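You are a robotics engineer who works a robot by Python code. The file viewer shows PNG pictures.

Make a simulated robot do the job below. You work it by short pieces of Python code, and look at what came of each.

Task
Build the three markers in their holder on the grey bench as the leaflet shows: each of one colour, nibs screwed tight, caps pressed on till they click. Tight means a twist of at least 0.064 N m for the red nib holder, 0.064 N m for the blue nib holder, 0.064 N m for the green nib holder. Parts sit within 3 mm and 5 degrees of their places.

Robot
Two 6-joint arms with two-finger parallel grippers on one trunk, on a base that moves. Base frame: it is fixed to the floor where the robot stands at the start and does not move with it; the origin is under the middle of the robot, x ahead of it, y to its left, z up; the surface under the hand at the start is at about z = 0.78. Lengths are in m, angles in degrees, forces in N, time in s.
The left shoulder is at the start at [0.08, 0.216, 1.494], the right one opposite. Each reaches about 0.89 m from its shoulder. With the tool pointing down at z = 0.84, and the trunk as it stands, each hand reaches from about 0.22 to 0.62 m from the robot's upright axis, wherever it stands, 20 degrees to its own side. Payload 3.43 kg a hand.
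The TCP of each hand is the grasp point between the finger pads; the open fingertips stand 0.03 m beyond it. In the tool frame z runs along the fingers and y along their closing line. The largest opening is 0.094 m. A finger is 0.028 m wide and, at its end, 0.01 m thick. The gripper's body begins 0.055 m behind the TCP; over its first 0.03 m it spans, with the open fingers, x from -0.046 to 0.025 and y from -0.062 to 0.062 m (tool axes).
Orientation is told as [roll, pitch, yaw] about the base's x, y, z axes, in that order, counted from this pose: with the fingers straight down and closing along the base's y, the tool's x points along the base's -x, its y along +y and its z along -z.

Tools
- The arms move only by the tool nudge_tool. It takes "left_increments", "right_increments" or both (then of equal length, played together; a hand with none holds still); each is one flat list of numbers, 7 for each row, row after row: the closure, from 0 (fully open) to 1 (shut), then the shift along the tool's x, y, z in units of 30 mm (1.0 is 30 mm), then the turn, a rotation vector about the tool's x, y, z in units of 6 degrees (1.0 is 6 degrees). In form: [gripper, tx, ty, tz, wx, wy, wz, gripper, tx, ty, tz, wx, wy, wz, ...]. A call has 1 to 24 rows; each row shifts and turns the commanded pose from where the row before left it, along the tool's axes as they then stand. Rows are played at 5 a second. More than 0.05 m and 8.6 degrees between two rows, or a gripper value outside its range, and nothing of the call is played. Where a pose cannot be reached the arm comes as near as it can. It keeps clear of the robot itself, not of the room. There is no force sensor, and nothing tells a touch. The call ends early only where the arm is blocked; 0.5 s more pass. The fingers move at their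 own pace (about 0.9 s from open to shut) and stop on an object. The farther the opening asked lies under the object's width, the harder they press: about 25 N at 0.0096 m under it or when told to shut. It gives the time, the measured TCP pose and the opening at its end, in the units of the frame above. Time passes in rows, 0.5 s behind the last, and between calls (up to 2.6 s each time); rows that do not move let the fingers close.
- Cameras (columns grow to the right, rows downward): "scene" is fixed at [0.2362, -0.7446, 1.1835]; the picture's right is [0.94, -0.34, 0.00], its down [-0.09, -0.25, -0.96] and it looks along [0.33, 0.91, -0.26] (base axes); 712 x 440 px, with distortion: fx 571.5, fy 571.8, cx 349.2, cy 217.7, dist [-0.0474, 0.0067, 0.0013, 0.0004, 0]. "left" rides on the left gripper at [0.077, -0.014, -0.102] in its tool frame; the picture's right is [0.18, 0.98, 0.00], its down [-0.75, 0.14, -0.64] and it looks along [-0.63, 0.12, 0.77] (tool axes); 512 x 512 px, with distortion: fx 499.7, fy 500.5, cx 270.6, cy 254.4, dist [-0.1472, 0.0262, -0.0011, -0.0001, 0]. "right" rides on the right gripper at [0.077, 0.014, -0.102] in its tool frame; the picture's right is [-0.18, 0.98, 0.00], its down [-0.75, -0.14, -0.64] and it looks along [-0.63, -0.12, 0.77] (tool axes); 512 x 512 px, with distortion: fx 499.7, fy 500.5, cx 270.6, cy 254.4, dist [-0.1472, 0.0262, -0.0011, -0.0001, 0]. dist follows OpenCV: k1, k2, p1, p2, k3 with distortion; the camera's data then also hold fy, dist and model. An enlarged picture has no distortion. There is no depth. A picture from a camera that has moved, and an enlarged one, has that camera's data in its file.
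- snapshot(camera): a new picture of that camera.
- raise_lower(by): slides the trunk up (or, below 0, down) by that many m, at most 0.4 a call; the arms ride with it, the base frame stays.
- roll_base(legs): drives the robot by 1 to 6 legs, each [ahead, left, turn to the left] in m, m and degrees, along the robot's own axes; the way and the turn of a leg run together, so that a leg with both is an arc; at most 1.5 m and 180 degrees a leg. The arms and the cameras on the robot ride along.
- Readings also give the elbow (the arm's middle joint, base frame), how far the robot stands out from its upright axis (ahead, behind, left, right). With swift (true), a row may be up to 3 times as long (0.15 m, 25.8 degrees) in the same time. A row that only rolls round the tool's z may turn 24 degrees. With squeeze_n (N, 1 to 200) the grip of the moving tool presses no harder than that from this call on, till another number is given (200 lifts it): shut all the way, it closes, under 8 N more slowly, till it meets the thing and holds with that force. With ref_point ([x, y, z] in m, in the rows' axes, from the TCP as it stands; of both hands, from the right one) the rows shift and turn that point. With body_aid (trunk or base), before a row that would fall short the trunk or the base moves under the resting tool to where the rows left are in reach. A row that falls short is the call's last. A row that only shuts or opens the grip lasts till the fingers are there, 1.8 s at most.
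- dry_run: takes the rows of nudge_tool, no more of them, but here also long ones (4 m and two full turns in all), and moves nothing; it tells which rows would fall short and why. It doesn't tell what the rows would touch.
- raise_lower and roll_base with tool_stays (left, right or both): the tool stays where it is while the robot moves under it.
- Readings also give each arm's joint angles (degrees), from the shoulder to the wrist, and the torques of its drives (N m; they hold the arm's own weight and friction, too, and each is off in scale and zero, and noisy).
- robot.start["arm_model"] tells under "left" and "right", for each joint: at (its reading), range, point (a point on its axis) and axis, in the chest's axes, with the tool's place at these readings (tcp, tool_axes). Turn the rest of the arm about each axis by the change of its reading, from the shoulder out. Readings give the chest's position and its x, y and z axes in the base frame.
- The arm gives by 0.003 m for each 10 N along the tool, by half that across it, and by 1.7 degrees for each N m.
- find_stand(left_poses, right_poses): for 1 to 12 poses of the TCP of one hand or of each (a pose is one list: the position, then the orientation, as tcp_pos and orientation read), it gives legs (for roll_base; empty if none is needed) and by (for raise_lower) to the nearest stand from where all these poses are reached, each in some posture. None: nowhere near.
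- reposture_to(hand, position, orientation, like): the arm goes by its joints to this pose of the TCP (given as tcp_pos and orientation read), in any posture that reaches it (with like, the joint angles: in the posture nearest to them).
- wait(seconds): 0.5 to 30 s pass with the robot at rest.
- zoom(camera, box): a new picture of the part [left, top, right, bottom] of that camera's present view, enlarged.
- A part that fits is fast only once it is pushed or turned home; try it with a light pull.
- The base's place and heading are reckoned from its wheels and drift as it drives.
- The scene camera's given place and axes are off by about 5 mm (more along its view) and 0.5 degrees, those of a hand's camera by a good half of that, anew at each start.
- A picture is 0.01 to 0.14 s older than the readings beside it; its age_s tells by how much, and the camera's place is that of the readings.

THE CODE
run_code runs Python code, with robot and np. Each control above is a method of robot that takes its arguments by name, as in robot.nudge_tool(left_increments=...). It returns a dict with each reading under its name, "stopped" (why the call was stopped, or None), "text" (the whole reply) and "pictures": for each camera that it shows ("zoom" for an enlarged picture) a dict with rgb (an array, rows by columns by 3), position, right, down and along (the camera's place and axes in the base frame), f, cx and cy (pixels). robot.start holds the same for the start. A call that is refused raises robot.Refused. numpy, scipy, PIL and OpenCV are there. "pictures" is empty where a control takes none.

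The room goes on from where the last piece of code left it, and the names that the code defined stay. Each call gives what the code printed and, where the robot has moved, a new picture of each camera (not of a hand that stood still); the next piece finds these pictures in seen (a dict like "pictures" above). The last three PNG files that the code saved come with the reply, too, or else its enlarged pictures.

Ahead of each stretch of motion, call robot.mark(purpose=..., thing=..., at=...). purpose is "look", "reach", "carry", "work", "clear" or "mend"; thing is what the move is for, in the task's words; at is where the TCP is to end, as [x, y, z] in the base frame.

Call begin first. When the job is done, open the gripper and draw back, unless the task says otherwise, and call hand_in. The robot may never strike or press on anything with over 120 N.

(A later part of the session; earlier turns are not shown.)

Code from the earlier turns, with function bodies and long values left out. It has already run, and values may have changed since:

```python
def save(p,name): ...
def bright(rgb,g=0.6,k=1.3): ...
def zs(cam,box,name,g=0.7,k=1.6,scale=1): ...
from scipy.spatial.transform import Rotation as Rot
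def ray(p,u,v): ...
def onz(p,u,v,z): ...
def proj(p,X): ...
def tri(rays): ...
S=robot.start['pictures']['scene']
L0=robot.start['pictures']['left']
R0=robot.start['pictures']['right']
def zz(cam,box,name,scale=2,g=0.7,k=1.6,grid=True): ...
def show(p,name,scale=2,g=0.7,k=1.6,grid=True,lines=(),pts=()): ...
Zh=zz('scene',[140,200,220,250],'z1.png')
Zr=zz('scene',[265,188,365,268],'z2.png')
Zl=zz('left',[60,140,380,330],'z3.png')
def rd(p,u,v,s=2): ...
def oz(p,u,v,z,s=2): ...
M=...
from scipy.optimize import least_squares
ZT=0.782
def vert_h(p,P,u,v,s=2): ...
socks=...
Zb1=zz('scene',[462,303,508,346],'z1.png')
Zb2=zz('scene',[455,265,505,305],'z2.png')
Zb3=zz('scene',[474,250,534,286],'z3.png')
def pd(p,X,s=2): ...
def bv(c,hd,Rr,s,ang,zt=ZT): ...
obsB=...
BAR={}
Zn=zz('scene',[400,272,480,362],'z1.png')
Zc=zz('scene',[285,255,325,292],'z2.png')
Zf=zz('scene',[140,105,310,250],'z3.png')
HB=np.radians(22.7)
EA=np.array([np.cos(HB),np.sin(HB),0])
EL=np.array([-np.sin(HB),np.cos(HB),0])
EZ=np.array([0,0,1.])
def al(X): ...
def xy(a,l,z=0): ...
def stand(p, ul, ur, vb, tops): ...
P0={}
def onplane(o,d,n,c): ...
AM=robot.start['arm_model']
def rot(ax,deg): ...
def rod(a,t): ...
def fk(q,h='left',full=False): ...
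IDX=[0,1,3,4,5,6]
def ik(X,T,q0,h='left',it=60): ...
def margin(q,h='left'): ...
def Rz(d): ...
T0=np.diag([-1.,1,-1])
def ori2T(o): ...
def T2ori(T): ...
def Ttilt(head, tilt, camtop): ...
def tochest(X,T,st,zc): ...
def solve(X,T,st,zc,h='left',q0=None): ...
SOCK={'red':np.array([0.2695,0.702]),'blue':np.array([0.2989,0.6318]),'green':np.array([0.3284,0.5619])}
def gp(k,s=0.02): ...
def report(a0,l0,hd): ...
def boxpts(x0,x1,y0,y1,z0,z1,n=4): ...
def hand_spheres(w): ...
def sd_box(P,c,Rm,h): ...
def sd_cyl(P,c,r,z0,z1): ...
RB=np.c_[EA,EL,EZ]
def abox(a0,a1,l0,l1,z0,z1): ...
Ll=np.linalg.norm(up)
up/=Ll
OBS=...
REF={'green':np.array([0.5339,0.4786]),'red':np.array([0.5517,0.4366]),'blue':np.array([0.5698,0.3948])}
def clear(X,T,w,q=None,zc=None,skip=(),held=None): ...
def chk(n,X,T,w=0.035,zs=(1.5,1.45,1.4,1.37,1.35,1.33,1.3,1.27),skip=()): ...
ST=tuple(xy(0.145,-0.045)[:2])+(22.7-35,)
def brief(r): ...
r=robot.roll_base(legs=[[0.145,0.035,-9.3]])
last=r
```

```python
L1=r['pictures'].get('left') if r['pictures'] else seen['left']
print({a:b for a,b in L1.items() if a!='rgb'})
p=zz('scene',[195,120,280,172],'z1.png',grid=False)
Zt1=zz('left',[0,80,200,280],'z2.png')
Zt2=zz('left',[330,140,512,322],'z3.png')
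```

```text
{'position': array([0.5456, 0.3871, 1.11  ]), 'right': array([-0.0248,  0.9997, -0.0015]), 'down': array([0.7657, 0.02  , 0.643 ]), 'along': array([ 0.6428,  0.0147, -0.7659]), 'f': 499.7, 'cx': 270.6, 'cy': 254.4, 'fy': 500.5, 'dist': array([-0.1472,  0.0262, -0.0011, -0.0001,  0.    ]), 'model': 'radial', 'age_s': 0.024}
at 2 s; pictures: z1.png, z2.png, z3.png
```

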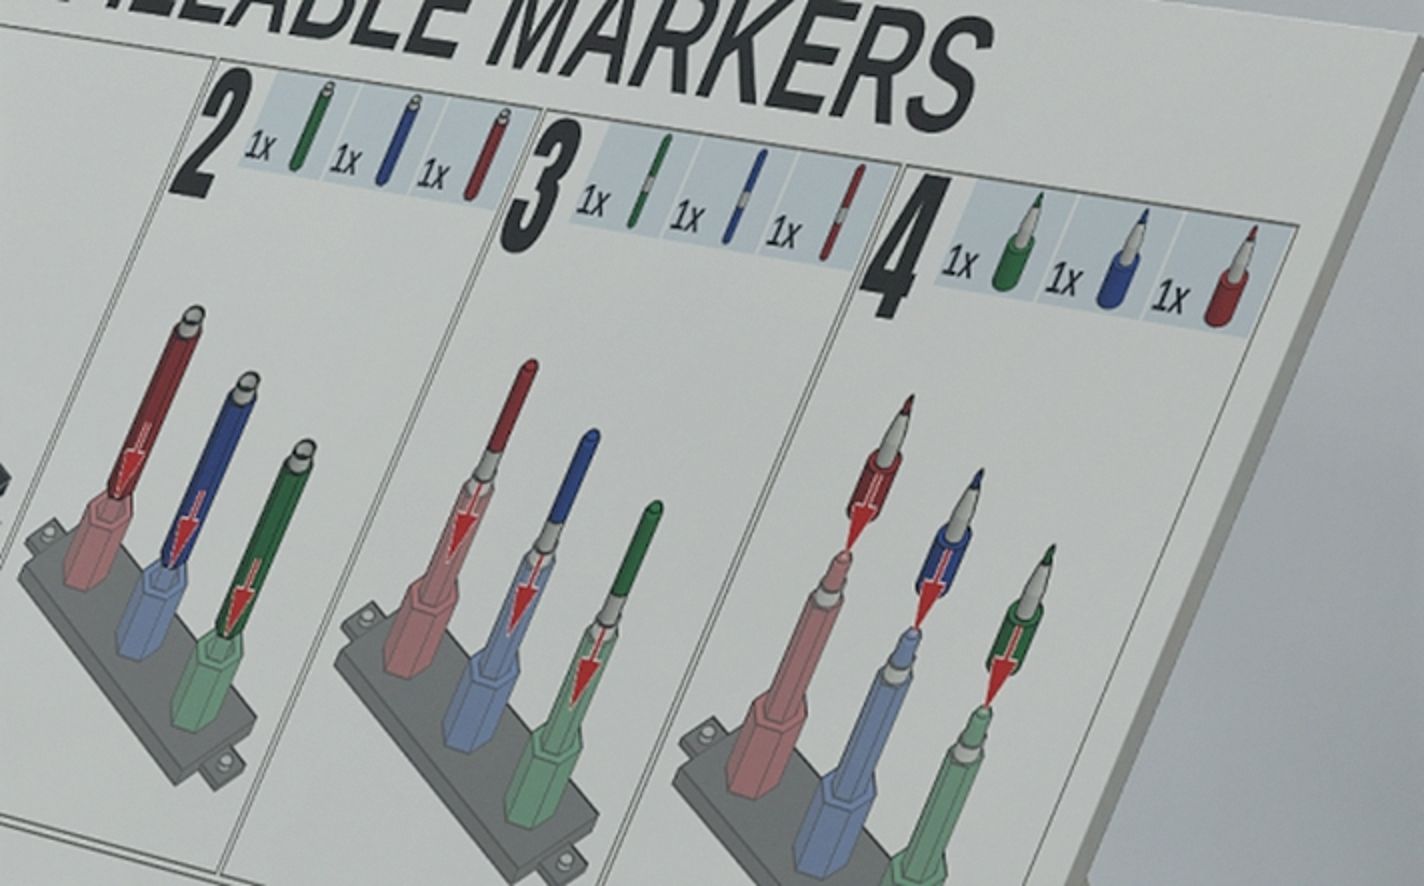

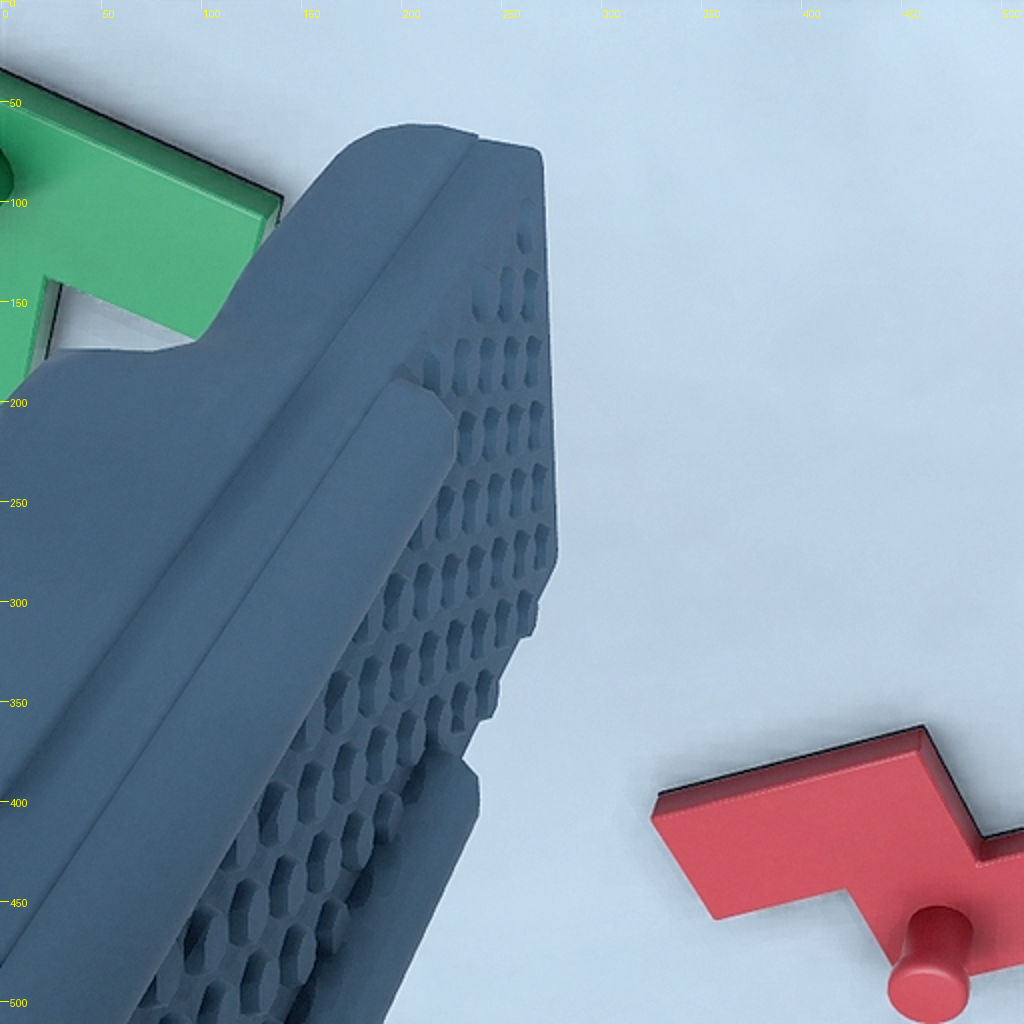

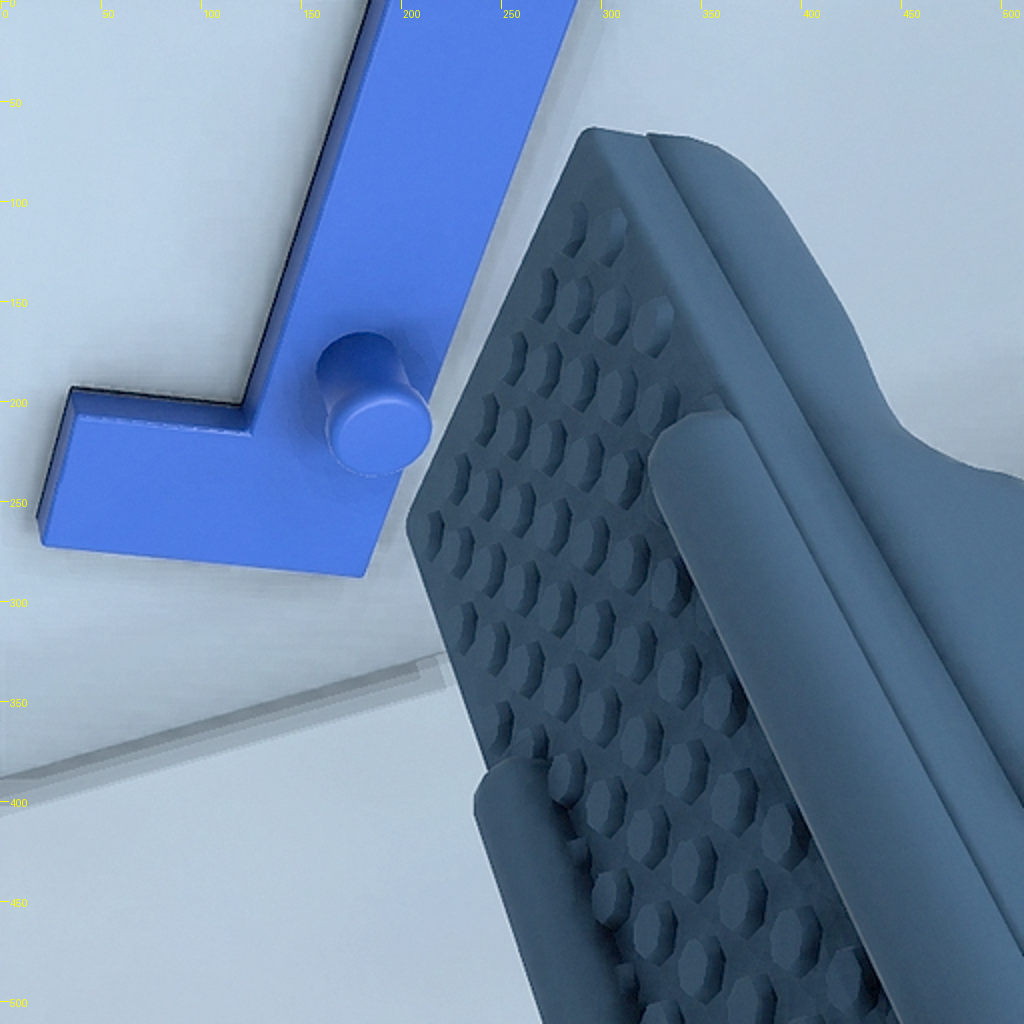

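```python
def Tp(head,tilt,roll): return Rz(head)@rot([0,1,0],-tilt)@T0@Rz(roll)
def pose(v): return np.array(v[:3],float),Tp(*v[3:6])
def ang(Ta,Tb): return np.degrees(np.linalg.norm(Rot.from_matrix(Ta.T@Tb).as_rotvec()))
from scipy.interpolate import BSpline
def curve(ctrl,n=400):
    C=np.array(ctrl,float); k=min(2,len(C)-1)
    kn=np.r_[np.zeros(k),np.linspace(0,1,len(C)-k+1),np.ones(k)]
    return BSpline(kn,C,k)(np.linspace(0,1,n))
def timed(V,vl=0.044,va=8.0,ease_in=2,ease_out=3,nmin=1):
    Ps=[pose(v) for v in V]
    ds=[max(np.linalg.norm(b[0]-a[0])/vl,ang(a[1],b[1])/va,1e-9) for a,b in zip(Ps[:-1],Ps[1:])]
    s=np.r_[0,np.cumsum(ds)]; n=nmin
    while True:
        w=np.array([min(1,(i+1)/(ease_in+1),(n-i)/(ease_out+1)) for i in range(n)],float)
        if w.sum()>=s[-1]: break
        n+=1
    t=np.cumsum(w)/w.sum()*s[-1]
    return np.array([np.interp(t,s,V[:,j]) for j in range(V.shape[1])]).T
def mkrows(V,start):
    X,T=pose(start); out=[]
    for v in V:
        X2,T2=pose(v)
        out+=[float(np.clip(1-v[6]/0.094,0,1))]+list(T.T@(X2-X)/0.03)+list(np.degrees(Rot.from_matrix(T.T@T2).as_rotvec())/6)
        X,T=X2,T2
    return [float(a) for a in out]
def plan(ctrl,start=None,**k):
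    return timed(curve([CUR if start is None else start]+list(ctrl)),**k)
def check(V,skip=(),held=None,zc=None,q=None,verbose=False,wmin=0.0):
    zc=ZC if zc is None else zc; q=np.array(last['left_joint angles'] if q is None else q,float); worst={}; mm=np.full(6,999.); emax=0; dq=0
    for v in V:
        X,T=pose(v); q2,e=solve(X,T,ST,zc,q0=q); dq=max(dq,np.abs(q2-q).max()); q=q2; emax=max(emax,e); mm=np.minimum(mm,margin(q))
        c=clear(X,T,max(v[6],wmin),q,zc,skip,held)
        for k,d in c: worst[k]=min(worst.get(k,9),d)
        if verbose: print(v.round(3),q.round(0),c[0])
    print('rows',len(V),'ikerr %.4f'%emax,'margins',mm.round(0),'dq %.0f'%dq,'qend',q.round(0),[(k,round(d,3)) for k,d in sorted(worst.items(),key=lambda a:a[1])[:4]])
    return q
HIST=[]
def after(r):
    global last,ZC
    last=r; ZC=r['chest position'][2]
    X,T=pose(CUR); Tm=ori2T(r['left_orientation'])
    HIST.append((CUR.copy(),{k:v for k,v in r.items() if k not in('pictures','text')}))
    print('t',r['clock'],'stopped',r['stopped'],'tcp',r['left_tcp_pos'],'d(mm)',((np.array(r['left_tcp_pos'])-X)*1000).round(1),'drot',np.degrees(Rot.from_matrix(Tm@T.T).as_rotvec()).round(1),'w',r['left_grip_width'],'\n   q',r['left_joint angles'],'tq',r['left_joint torques'],'zc',ZC)
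def play(V,**k):
    global CUR
    for i in range(0,len(V),24):
        r=robot.nudge_tool(left_increments=mkrows(V[i:i+24],CUR),**k); CUR=np.array(V[i:i+24][-1]); after(r)
        if r['stopped']: print(r['text']); break
    return r
def dry(V):
    print(robot.dry_run(left_increments=mkrows(V[:24],CUR))['text'])
ST=(0.146,0.024,-9.25); ZC=1.4942; last=r
CUR=np.array([0.6245,0.3886,1.0108,-9.25,0,0,0.094])
hd=np.degrees(BAR['red'][2])-180
Tk=Tp(hd,25,0); G=gp('red')-Tk[:,2]*0.022
H=G-Tk[:,2]*0.06+[0,0,0.01]; DZ=0.125
V=plan([[0.66,0.15,1.03,15,12,0,0.07],list(H+[0,0,DZ])+[hd,25,0,0.045]])
print(G,H); q=check(V); dry(V)
check([list(H)+[hd,25,0,0.045]]*1 and np.array([list(H)+[hd,25,0,0.045],list(G)+[hd,25,0,0.045]]),zc=ZC-DZ,q=q)
```

```text
[ 0.6861 -0.0787  0.8113] [ 0.6662 -0.0944  0.8757]
rows 14 ikerr 0.0000 margins [ 69.  68.  36. 139.   5.  89.] dq 11 qend [-38.  24.   0.  73. -25. -95.  83.] [('refblue', 0.108), ('refred', 0.115), ('nibG', 0.133), ('refgreen', 0.134)]
every row is in reach
rows 2 ikerr 0.0000 margins [ 69.  90.  57. 139.  20.  86.] dq 14 qend [-36.  26.   0.  59. -25. -83.  86.] [('table', -0.004), ('nibG', 0.015), ('yellow', 0.065), ('nibB', 0.082)]
at 2 s; pictures: scene
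```

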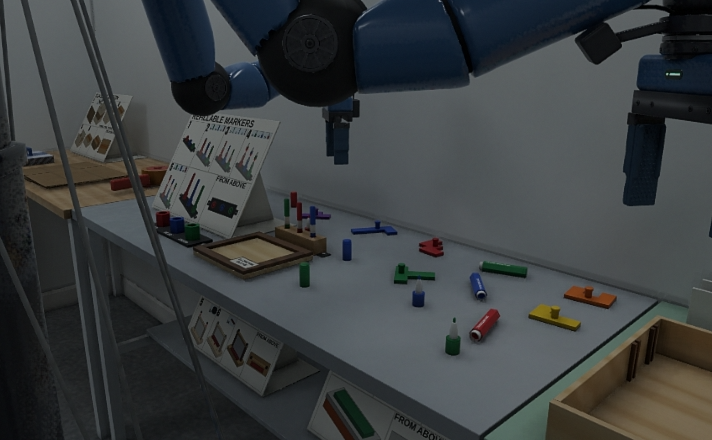

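```python
PICS={}
def keep(name,p):
    p=dict(p); p['cur']=CUR.copy(); p['meas']=(np.array(last['left_tcp_pos']),np.array(last['left_orientation'])); PICS[name]=p; return p
keep('L1',L1); keep('Zt1',Zt1); keep('Zt2',Zt2)
TILT=20
def graspB(x,zt,s=0.018,cl=0.0015):
    hd=np.degrees(x[2])-180; T=Tp(hd,TILT,0)
    c=np.array([x[0]-s*np.cos(x[2]),x[1]-s*np.sin(x[2]),zt+0.0094])
    h=0.03*np.cos(np.radians(TILT))+0.014*np.sin(np.radians(TILT))+cl-0.0094
    return c-T[:,2]*h/np.cos(np.radians(TILT)),hd,T
G,hd,Tk=graspB(BAR['red'],ZT)
H=G-Tk[:,2]*0.045+[0,0,0.008]; DZ=0.125
V=plan([[0.66,0.15,1.01,15,10,0,0.07],list(H+[0,0,DZ])+[hd,TILT,0,0.045]])
q=check(V)
robot.mark(purpose='reach',thing='red barrel',at=[float(a) for a in G])
r=play(V); print(list(r['pictures']))
keep('L2',robot.snapshot(camera='left')['pictures']['left'])
r=robot.raise_lower(by=-DZ); CUR[2]-=DZ; after(r)
keep('L3',robot.snapshot(camera='left')['pictures']['left'])
show(PICS['L2'],'z1.png'); show(PICS['L3'],'z2.png')
```

```text
rows 14 ikerr 0.0000 margins [ 71.  68.  39. 144.   5.  91.] dq 11 qend [-36.  25.   0.  72. -20. -94.  81.] [('refblue', 0.106), ('refred', 0.114), ('nibG', 0.126), ('nibB', 0.13)]
t 5.4 stopped None tcp [0.676, -0.0878, 0.9914] d(mm) [ 3.4  1.5 -0.4] drot [ 0.1  0.1 -0.1] w 0.0448 
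   q [-35.4, 25.1, 0.0, 71.9, -20.0, -94.2, 80.7] tq [-0.31, 15.34, 0.08, 6.42, -0.35, 0.03, -0.21] zc 1.4947
[]
t 7.4 stopped None tcp [0.6751, -0.0896, 0.8657] d(mm) [ 2.5 -0.3 -1.1] drot [ 0.1 -0.  -0.2] w 0.0448 
   q [-35.4, 25.0, 0.0, 72.1, -19.9, -94.2, 80.6] tq [-0.01, 17.03, -0.53, 6.24, -0.54, -0.11, -0.08] zc 1.3686
at 7 s; pictures: scene, right, left, z1.png, z2.png
```

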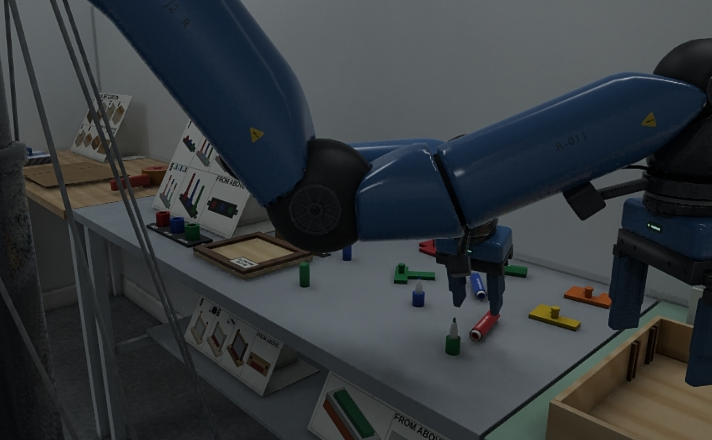

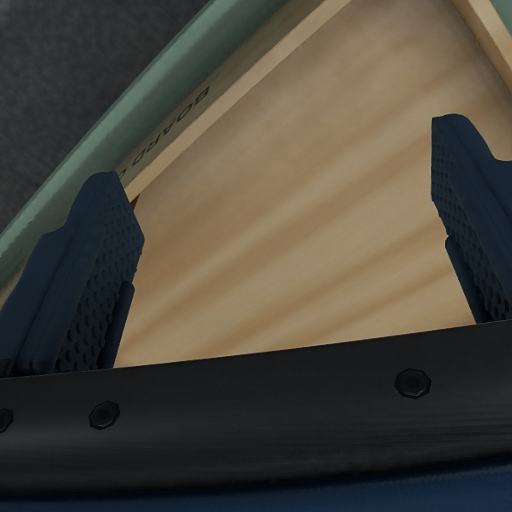

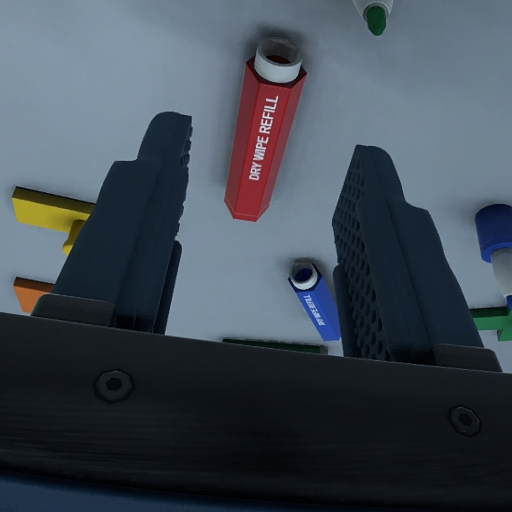

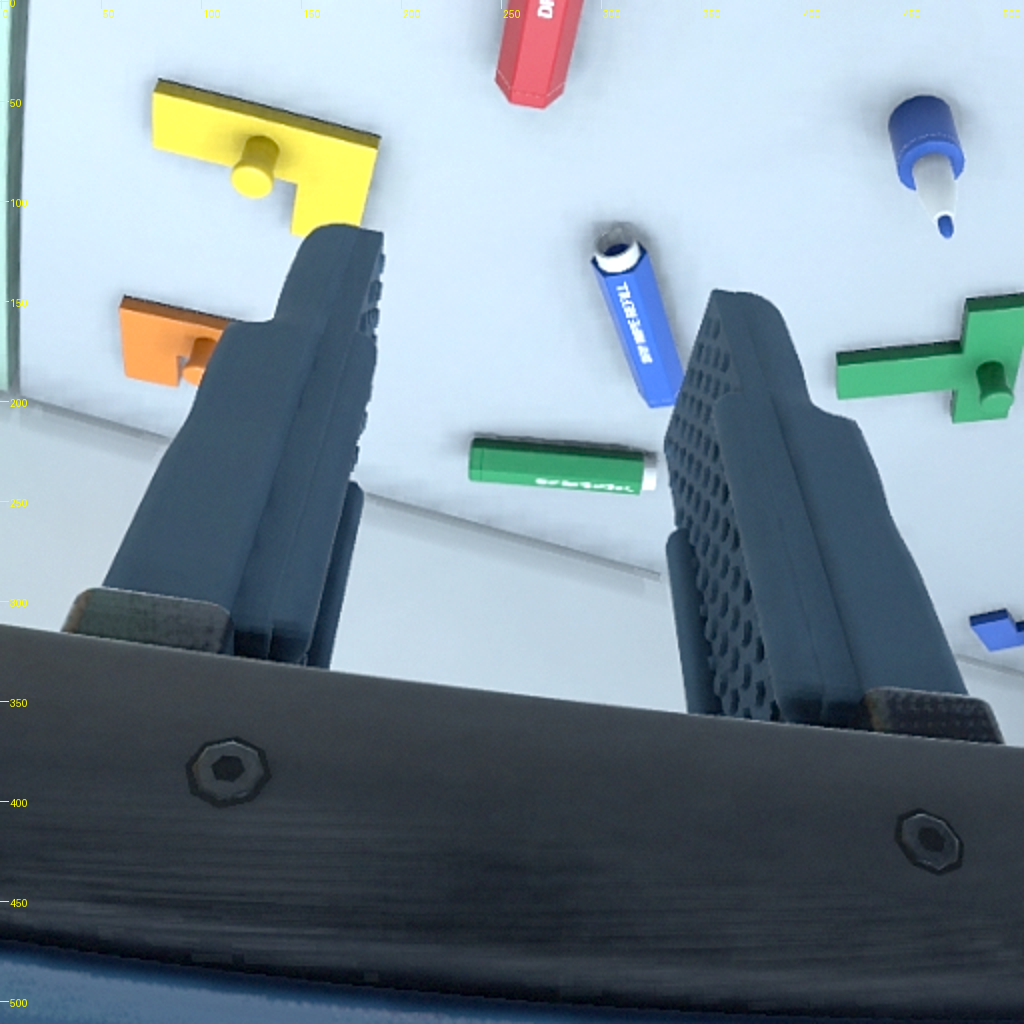

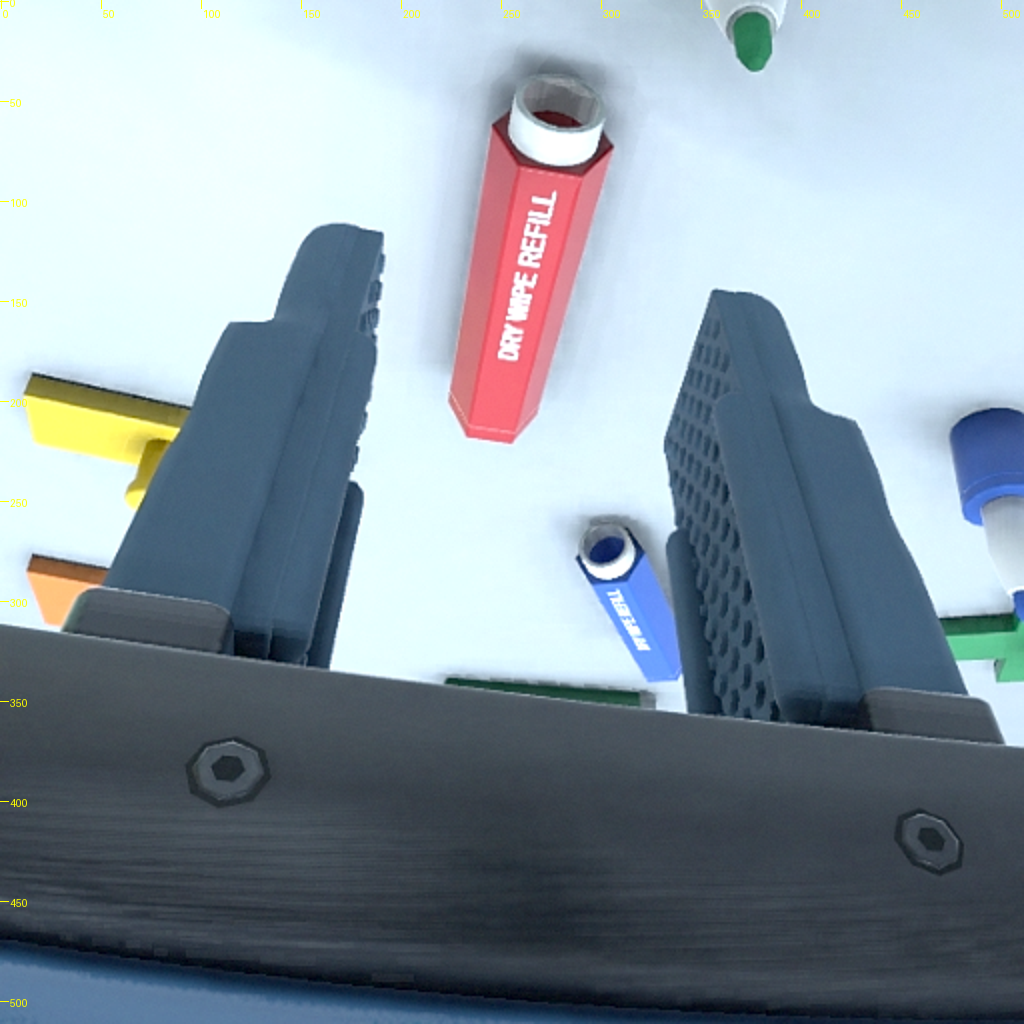

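```python
def lz(name,box,fn='z1.png',g=1.0,k=1.1):
    p=zz('left',box,fn,g=g,k=k); return keep(name,p)
def sz(name,box,fn='z2.png',g=0.7,k=1.6):
    p=zz('scene',box,fn,g=g,k=k); return keep(name,p)
lz('A1',[150,20,390,260]); sz('A2',[430,275,530,345]); sz('A3',[520,275,630,340],'z3.png')
print(PICS['A1']['position'],PICS['L3']['position'])
```

```text
[ 0.5997 -0.166   0.9342] [ 0.5997 -0.166   0.9342]
at 7 s; pictures: z1.png, z2.png, z3.png
```

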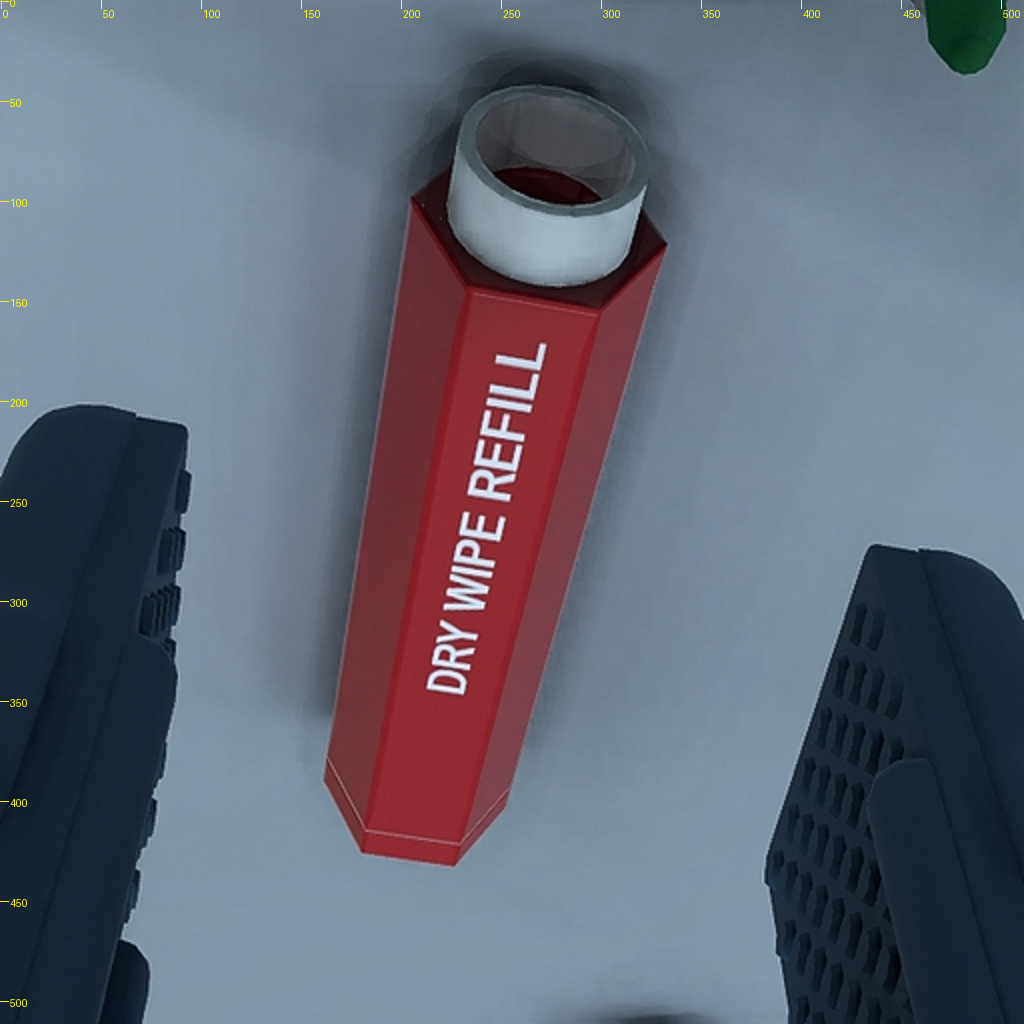

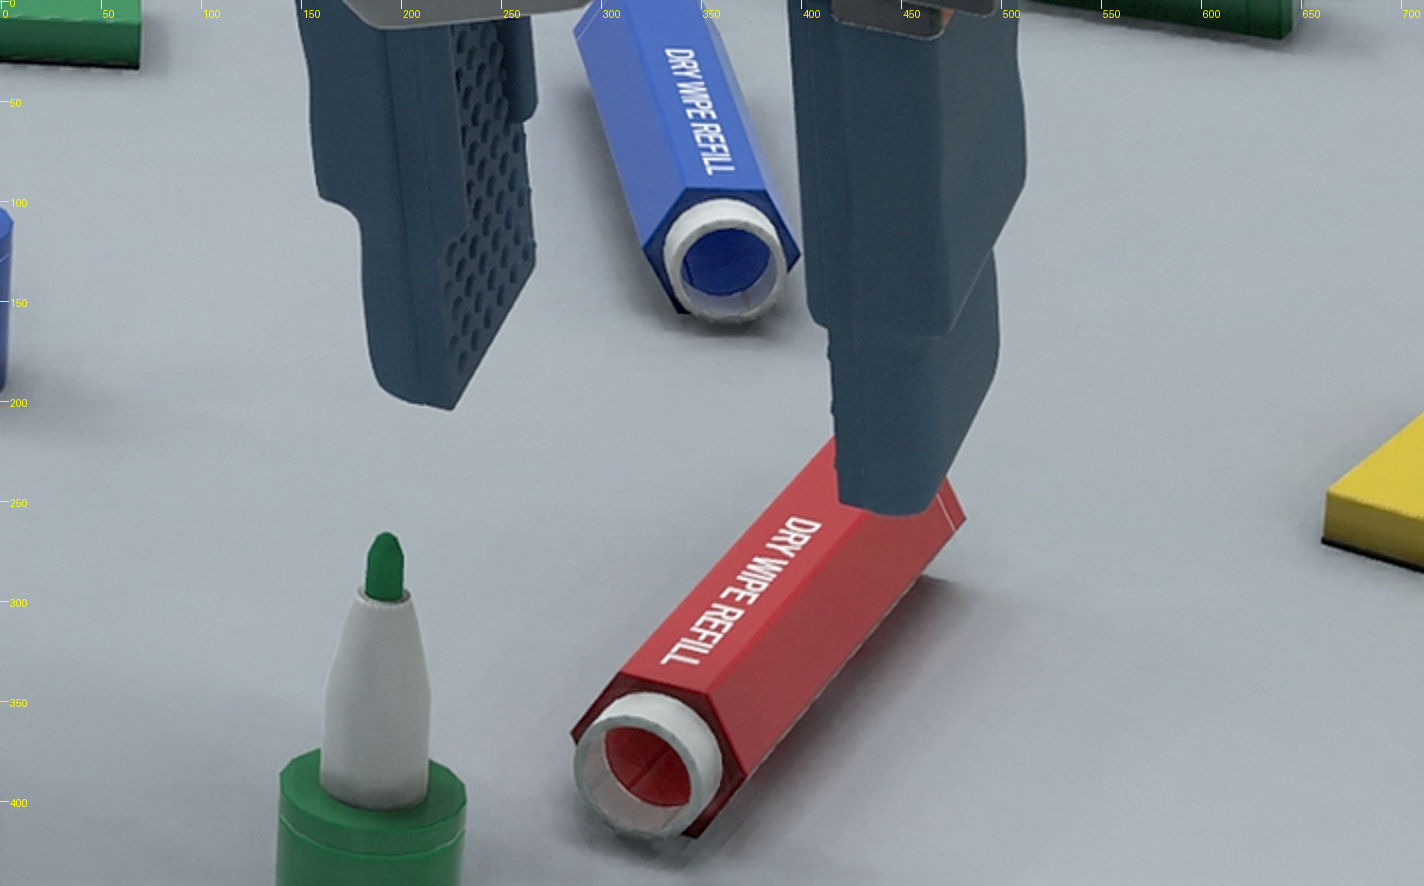

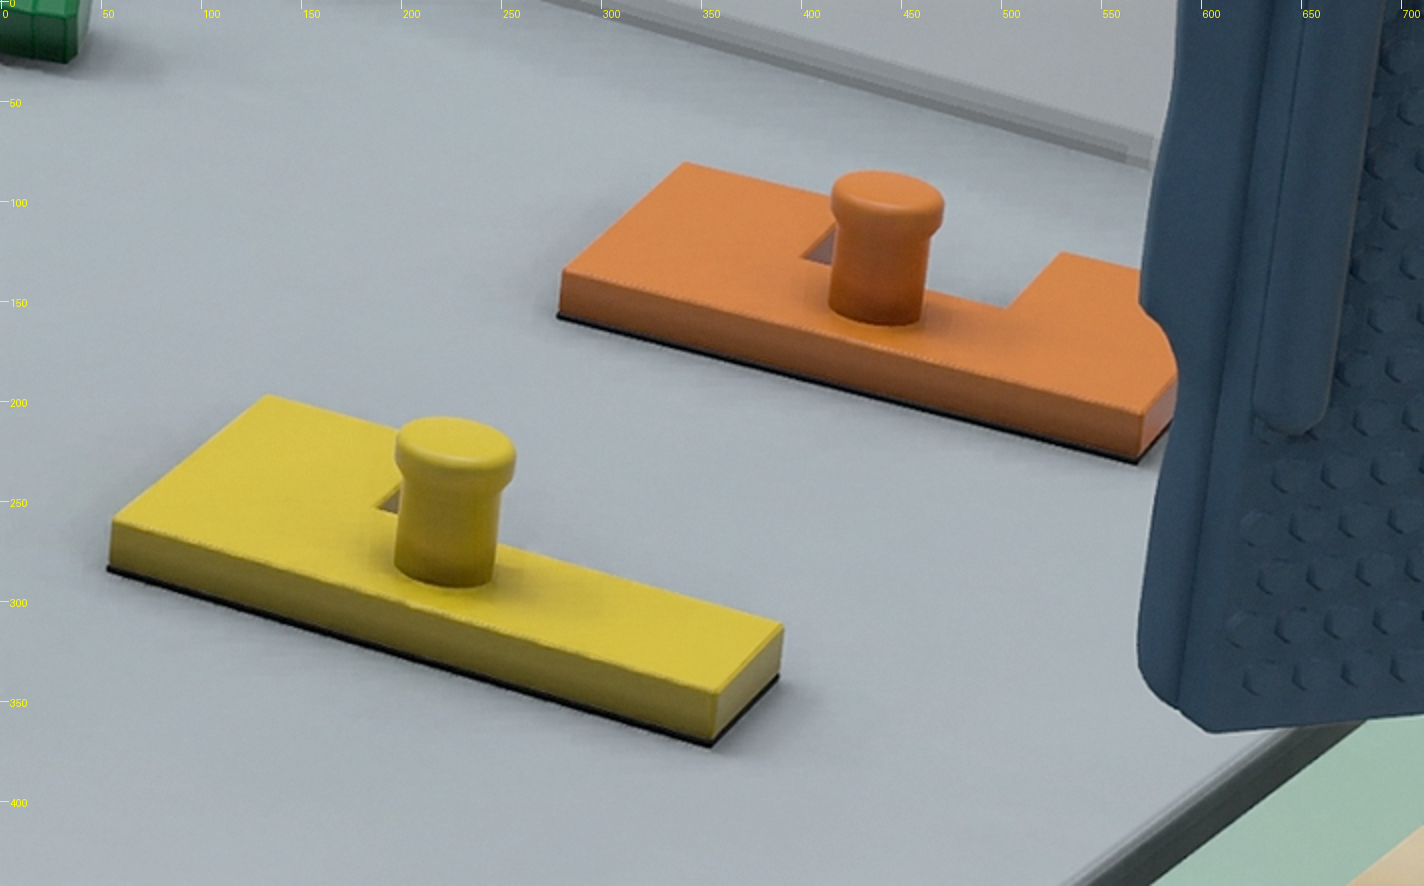

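```python
def camT(p): return np.c_[p['right'],p['down'],p['along']]
# nominal hand-eye
Es=[]
for p,(X,o) in [(L0,(robot.start['left_tcp_pos'],robot.start['left_orientation']))]+[(PICS[k],PICS[k]['meas']) for k in ('L1','L2','L3')]:
    T=ori2T(o); Es.append((T.T@(np.array(p['position'])-X),T.T@camT(p))); print(Es[-1][0],Rot.from_matrix(Es[-1][1]).as_rotvec(degrees=True))
E0=np.array([0.077,-0.014,-0.102]); ER0=Rot.from_matrix(np.array([e[1] for e in Es])).mean().as_matrix()
for n,p in dict(Zh=Zh,Zr=Zr,Zb1=Zb1,Zb2=Zb2,Zb3=Zb3,Zn=Zn,Zc=Zc,Zf=Zf).items(): PICS[n]=dict(p)
PICS['Zl']=dict(Zl); PICS['Zl']['cur']=np.array([0.4153,0.4378,1.0105,0,0,0,0.094]); PICS['Zl']['meas']=(np.array(robot.start['left_tcp_pos']),np.array(robot.start['left_orientation']))
def isscene(p): return np.allclose(p['position'],S['position'])
def stopkey(p): return tuple(np.round(p['meas'][0],4))
def rv(w): return Rot.from_rotvec(w).as_matrix()
OB=[]
def add(pic,key,u,v,sg=1.5): OB.append((pic,key,u,v,sg))
for k,n in (('red','Zb1'),('blue','Zb2'),('green','Zb3')):
    for e,a,u,v in obsB[k][1]: add(n,('bar',k,e,a),u,v,2.5)
for e,a,u,v in [(0,0,411,200),(0,60,468,286),(0,120,601,308),(0,180,667,244),(1,0,324,779),(1,60,362,853),(1,120,455,866),(1,180,506,808)]: add('A1',('bar','red',e,a),u,v)
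for e,a,u,v in [(1,0,496,81),(1,60,510,102),(1,120,544,108),(1,180,564,91)]: add('L2',('bar','red',e,a),u,v)
for e,a,u,v in [(0,0,591,261),(0,180,647,252),(1,60,650,407),(1,120,674,405)]: add('L2',('bar','blue',e,a),u,v)
for e,a,u,v in [(0,0,576,558),(0,180,644,552),(1,60,651,681),(1,120,679,680)]: add('L3',('bar','blue',e,a),u,v)
for n,sx,sy,u,v in [('Zt1',1,-1,541,149),('Zt1',-1,-1,557,561),('Zt2',1,1,587,127),('Zt2',-1,1,405,520),('A1',1,-1,187,425),('A1',1,1,871,544),('A1',-1,1,765,869),('A2',1,1,453,411),('A2',-1,1,536,265),('A2',1,-1,840,504)]: add(n,('fin',sx,sy),u,v,2.5)
for key,d in {'T_yA':{'A3':(710,747),'L2':(159,78),'L3':(32,372)},'yAt':{'A3':(716,693),'L2':(153,93),'L3':(25,391)},'yCt':{'A3':(784,625),'L2':(153,149),'L3':(35,443)},
 'T_yB':{'A3':(107,572),'L2':(381,136)},'yBt':{'A3':(112,518),'L2':(378,149)},'T_oA':{'A3':(1136,465),'L2':(124,295),'L3':(33,554)},'oAt':{'A3':(1142,413),'L2':(120,310),'L3':(27,571)},
 'T_gE':{'Zn':(660,84),'L2':(837,352),'Zt1':(284,196)},'T_gG':{'Zn':(386,120),'L2':(967,296)}}.items():
    for n,(u,v) in d.items(): add(n,key,u,v)
for k,(a,b) in M.items():
    if k in('capB','rednib'): continue
    kk='T_mag2b' if k=='mag2b' else k
    add('Zr',kk,*a); add('Zl',kk,*b)
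for k,s in socks.items():
    for i,(u,v) in enumerate(s['t']): add('Zh',('sock',k,'o',i),u,v,2)
    for i,(u,v) in enumerate(s['b']): add('Zh',('sock',k,'b',i),u,v,2)
add('Zh','T_plate',853,846); add('Zh',('plateTop',),853,796)
PR={}  # name -> (init, sigma)
def prior(n,x,s): PR[n]=(np.atleast_1d(np.array(x,float)),np.broadcast_to(np.array(s,float),np.atleast_1d(x).shape).copy())
prior('sc',np.zeros(6),[.007]*3+[np.radians(.6)]*3); prior('he',np.zeros(6),[.003]*3+[np.radians(.35)]*3)
prior('zt',ZT,.01); prior('bR',[0.0109,0.0832],.002); prior('fin',[0.0138,0,0.03],[.0007,.001,.0004])
for k in BAR: prior('bar'+k,BAR[k][:3],[.05,.05,.3])
prior('hold',[0.2989,0.6318,HB,0.076,0.0186,0.0115,0.0066,0.0385],[.05,.05,.1,.005,.002,.002,.002,.003])
EST={}
def stoppose(p,P):
    X=p['meas'][0]; T=ori2T(p['meas'][1]); d=P.get(('st',stopkey(p)),np.zeros(6)); return X+d[:3],rv(d[3:])@T
def posed(p,P=None,XT=None):
    P=EST if P is None else P; q=dict(p)
    if isscene(p): pos=S['position']+P['sc'][:3]; Rc=rv(P['sc'][3:])@camT(S)
    else:
        X,T=stoppose(p,P) if XT is None else XT
        pos=X+T@(E0+P['he'][:3]); Rc=T@rv(P['he'][3:])@ER0
    q['position']=pos; q['right'],q['down'],q['along']=Rc.T; return q
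def sockc(k,P):
    h=P['hold']; return h[:2]+{'red':1,'blue':0,'green':-1}[k]*h[3]*np.array([-np.sin(h[2]),np.cos(h[2])])
def point(key,p,P):
    zt=P['zt'][0]
    if isinstance(key,str): return np.r_[P[key],zt] if key.startswith('T_') else P[key]
    if key[0]=='bar': x=P['bar'+key[1]]; return bv(x[:2],x[2],P['bR'][0],-P['bR'][1]*key[2],key[3],zt)
    if key[0]=='fin':
        X,T=stoppose(p,P); f=P['fin']; return X+T@np.array([key[1]*f[0],key[2]*(p.get('w',p['cur'][6])/2+f[1]),f[2]])
    if key[0]=='plateTop': return np.r_[P['T_plate'],zt+P['hold'][6]]
    if key[0]=='sock':
        h=P['hold']; a=h[2]+np.radians(180+60*key[3]); Rr=h[5] if key[2]=='i' else h[4]
        return np.r_[sockc(key[1],P)+Rr*np.array([np.cos(a),np.sin(a)]),zt+(h[6] if key[2]=='b' else h[7])]
    return EXTRA(key,p,P)
def BA(verbose=True):
    global EST
    for pic,key,u,v,sg in OB:
        p=PICS[pic]
        if (not isscene(p) or (not isinstance(key,str) and key[0] in('fin','held'))) and ('st',stopkey(p)) not in PR:
            prior(('st',stopkey(p)),np.zeros(6),[.004,.004,.001,.0015,.0015,.006] if pic=='Zl' else [.001]*3+[np.radians(.1)]*3)
        if isinstance(key,str) and key not in PR:
            rs=[rd(posed(PICS[a]) if EST else PICS[a],c,d) for a,b,c,d,_ in OB if b==key]
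            if key.startswith('T_'): o,d=rs[0]; prior(key,(o+d*(ZT-o[2])/d[2])[:2],.1)
            else: prior(key,tri(rs)[0],.1)
    ks=list(PR); ix=np.cumsum([0]+[len(PR[k][0]) for k in ks])
    x0=np.concatenate([EST.get(k,PR[k][0]) for k in ks]); xp=np.concatenate([PR[k][0] for k in ks]); sp=np.concatenate([PR[k][1] for k in ks])
    un=lambda x:{k:x[ix[i]:ix[i+1]] for i,k in enumerate(ks)}
    by={}
    for o in OB: by.setdefault(o[0],[]).append(o)
    def res(x):
        P=un(x); out=[]
        for n,os_ in by.items():
            p=PICS[n]; a=np.array([o[2:] for o in os_],float)
            out.append(((pd(posed(p,P),np.array([point(o[1],p,P) for o in os_]))-a[:,:2])/a[:,2:3]).ravel())
        return np.concatenate(out+[(x-xp)/sp])
    r=least_squares(res,x0,x_scale=np.minimum(sp,.01),method='lm',max_nfev=20000)
    EST=un(r.x); sd=un(np.sqrt(np.diag(np.linalg.inv(r.jac.T@r.jac))))
    if verbose:
        i=0
        for n,os_ in by.items():
            e=r.fun[i:i+2*len(os_)].reshape(-1,2); i+=2*len(os_)
            j=np.linalg.norm(e,axis=1).argmax()
            if np.linalg.norm(e[j])>2: print('  res',n,'rms %.1f'%np.sqrt((e**2).mean()),os_[j][1],e[j].round(1))
        for k in ('sc','he'): print(k,(EST[k][:3]*1e3).round(1),np.degrees(EST[k][3:]).round(2),'sd',(sd[k][:3]*1e3).round(1),np.degrees(sd[k][3:]).round(2))
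        for k in ('zt','bR','fin','hold'): print(k,EST[k],'sd',sd[k])
    return sd
sd=BA()
for k in BAR: print(k,EST['bar'+k],sd['bar'+k])
for k in EST:
    if k[0]=='st': print(k[1],(EST[k][:3]*1e3).round(1),np.degrees(EST[k][3:]).round(2))
```

```text
[ 0.0762 -0.016  -0.1001] [-33.2292 -27.5938  75.8968]
[ 0.0776 -0.0143 -0.0985] [-33.2425 -27.7083  75.8809]
[ 0.0791 -0.0153 -0.1021] [-33.2239 -27.6771  75.8842]
[ 0.0764 -0.0136 -0.1009] [-33.2319 -27.5287  75.8395]
  res A1 rms 1.6 ('fin', 1, 1) [3.5 1.3]
  res L3 rms 1.1 yAt [-1.2  2.9]
  res Zt1 rms 3.2 T_gE [-3.7  5. ]
  res Zt2 rms 2.8 ('fin', -1, 1) [-4.   2.6]
  res A2 rms 2.4 ('fin', 1, -1) [-4.2 -2.8]
  res Zn rms 3.4 T_gE [-5.2 -4.2]
  res Zr rms 0.9 refB [-1.7  1.9]
  res Zl rms 1.0 refB [-0.4  2.6]
sc [-28.4 -52.9  14.6] [-0.23 -0.42  0.91] sd [2.5 2.5 1.8] [0.07 0.07 0.13]
he [1.1 0.1 2.5] [-0.15 -1.   -0.47] sd [0.3 0.4 0.6] [0.12 0.11 0.09]
zt [0.759] sd [0.0009]
bR [0.0118 0.0913] sd [0.0001 0.0003]
fin [0.0142 0.002  0.0298] sd [0.0001 0.0002 0.0004]
hold [0.2547 0.6879 0.4226 0.0805 0.0198 0.0115 0.0071 0.0416] sd [0.002  0.0034 0.0026 0.0005 0.0001 0.002  0.0003 0.0003]
red [ 0.683  -0.0696  3.8264] [0.0007 0.0007 0.0024]
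blue [0.7799 0.0723 4.2913] [0.0009 0.0009 0.0027]
green [0.8701 0.2099 2.3728] [0.0011 0.0013 0.0054]
(np.float64(0.6751), np.float64(-0.0896), np.float64(0.8657)) [ -4.9   8.1 -12.3] [-0.07  0.22  0.29]
(np.float64(0.676), np.float64(-0.0878), np.float64(0.9914)) [-6.7  3.9 -1.3] [0.09 0.26 0.38]
(np.float64(0.6245), np.float64(0.3888), np.float64(1.0115)) [ 14.7 -14.   14.4] [-1.11 -0.95  0.21]
(np.float64(0.4149), np.float64(0.4389), np.float64(1.0108)) [-40.5  45.8  -0.8] [0.13 0.41 0.78]
at 7 s; pictures: none, as the robot has not moved
```

```python
OB=[o for o in OB if not(o[0]=='Zt1' and o[1]=='T_gE')]
EST={}; PR.pop('T_gE')
sd=BA()
for k in BAR: print(k,EST['bar'+k],sd['bar'+k])
for k in EST:
    if k[0]=='st': print(k[1],(EST[k][:3]*1e3).round(1),np.degrees(EST[k][3:]).round(2))
```

```text
res A1 rms 0.8 ('fin', -1, 1) [ 0.8 -2.4]
  res L3 rms 0.8 yAt [-0.4  2.1]
sc [4.3 0.6 0.7] [-0.18 -0.11  0.12] sd [2.7 2.8 1.8] [0.07 0.07 0.14]
he [-3.4  1.4  4.8] [-0.04  0.16  0.13] sd [0.4 0.4 0.6] [0.13 0.11 0.1 ]
zt [0.7791] sd [0.0011]
bR [0.0109 0.0835] sd [0.0001 0.0004]
fin [0.0137 0.0008 0.0299] sd [0.0001 0.0001 0.0004]
hold [0.301  0.629  0.4041 0.0751 0.0184 0.0115 0.0066 0.0385] sd [0.0022 0.0037 0.0028 0.0005 0.0001 0.002  0.0003 0.0003]
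red [ 0.6842 -0.081   3.8102] [0.0008 0.0008 0.0026]
blue [0.7744 0.0469 4.2772] [0.0011 0.0011 0.0029]
green [0.8585 0.1711 2.3508] [0.0014 0.0016 0.0054]
(np.float64(0.6751), np.float64(-0.0896), np.float64(0.8657)) [-0.1  0.8 -0.1] [ 0.03 -0.08  0.  ]
(np.float64(0.676), np.float64(-0.0878), np.float64(0.9914)) [ 0.1 -0.9  0. ] [ 0.03  0.01 -0.03]
(np.float64(0.6245), np.float64(0.3888), np.float64(1.0115)) [0. 0. 0.] [-0.  0. -0.]
(np.float64(0.4149), np.float64(0.4389), np.float64(1.0108)) [-1.9  1.2  0.1] [-0.01  0.09  0.07]
at 7 s; pictures: none, as the robot has not moved
```

```python
def refresh():
    global ZT,HB,EA,EL,RB
    ZT=float(EST['zt'][0])
    for k,(n,*a) in {'nibG':('Zn',763,907,821,[]),'nibB':('Zn',437,556,348,[]),'capG':('Zc',584,828,779,[]),'capB':('Zr',1017,1116,807,[]),'capR':('Zr',443,516,216,[])}.items():
        P0[k]=stand(posed(PICS[n]),*a)[0]
    P0['nibR']=np.r_[tri([rd(posed(PICS['Zr']),646,298),rd(posed(PICS['Zl']),794,684)])[0][:2],ZT]
    for k in SOCK: SOCK[k]=sockc(k,EST); REF[k]=EST['ref'+k[0].upper()][:2].copy()
refresh()
for k in SOCK: OBS['sock'+k]=('c',SOCK[k],0.0187,0.77,ZT+0.0385); OBS['ref'+k]=('c',REF[k],0.006,0.77,ZT+0.103)
for k in P0: OBS[k]=('c',P0[k],0.0105,0.77,ZT+(0.055 if 'nib' in k else 0.045))
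OBS['table']=abox(0.41,0.96,-0.48,0.9,0.74,ZT)
print(P0,SOCK,REF)
def sync():
    # take the best estimate of the present pose as the tracked pose
    global CUR
    p={'meas':(np.array(last['left_tcp_pos']),np.array(last['left_orientation']))}
    X,T=stoppose(p,EST); print('sync shift',((X-CUR[:3])*1e3).round(1)); CUR=CUR.copy(); CUR[:3]=X
sync()
G,hd,Tk=graspB(EST['barred'],ZT); print(G,hd)
V=plan([list(G-Tk[:,2]*0.025)+[hd,TILT,0,0.042],list(G)+[hd,TILT,0,0.04]],vl=0.022,ease_in=1,ease_out=2)
check(V)
robot.mark(purpose='reach',thing='red barrel',at=[float(a) for a in G])
r=play(V)
lz('B1',[130,90,410,370]); sz('B2',[455,295,520,350])
```

```text
{'nibG': array([ 0.6343, -0.1   ,  0.7791]), 'nibB': array([0.6614, 0.0647, 0.7791]), 'capG': array([0.5015, 0.2138, 0.7791]), 'capB': array([0.6245, 0.3239, 0.7791]), 'capR': array([0.6324, 0.7947, 0.7791]), 'nibR': array([0.5941, 0.5037, 0.7791])} {'red': array([0.2715, 0.698 ]), 'blue': array([0.301, 0.629]), 'green': array([0.3306, 0.5599])} {'green': array([0.5365, 0.4835]), 'red': array([0.5544, 0.4411]), 'blue': array([0.5725, 0.399 ])}
sync shift [ 2.4  0.5 -1.1]
[ 0.6912 -0.0755  0.8136] 38.30693834845917
rows 5 ikerr 0.0000 margins [ 72.  91.  58. 144.  22.  90.] dq 3 qend [-33.  26.   0.  60. -20. -84.  82.] [('table', 0.002), ('nibG', 0.024), ('yellow', 0.062), ('nibB', 0.082)]
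t 8.9 stopped None tcp [0.6915, -0.0749, 0.8147] d(mm) [0.3 0.6 1.1] drot [ 0.1 -0.   0. ] w 0.0412 
   q [-33.0, 26.5, 0.0, 60.3, -19.8, -83.9, 82.3] tq [-0.48, 15.58, -0.33, 6.23, -0.44, -0.11, -0.16] zc 1.3686
at 9 s; pictures: scene, left, z1.png, z2.png
```

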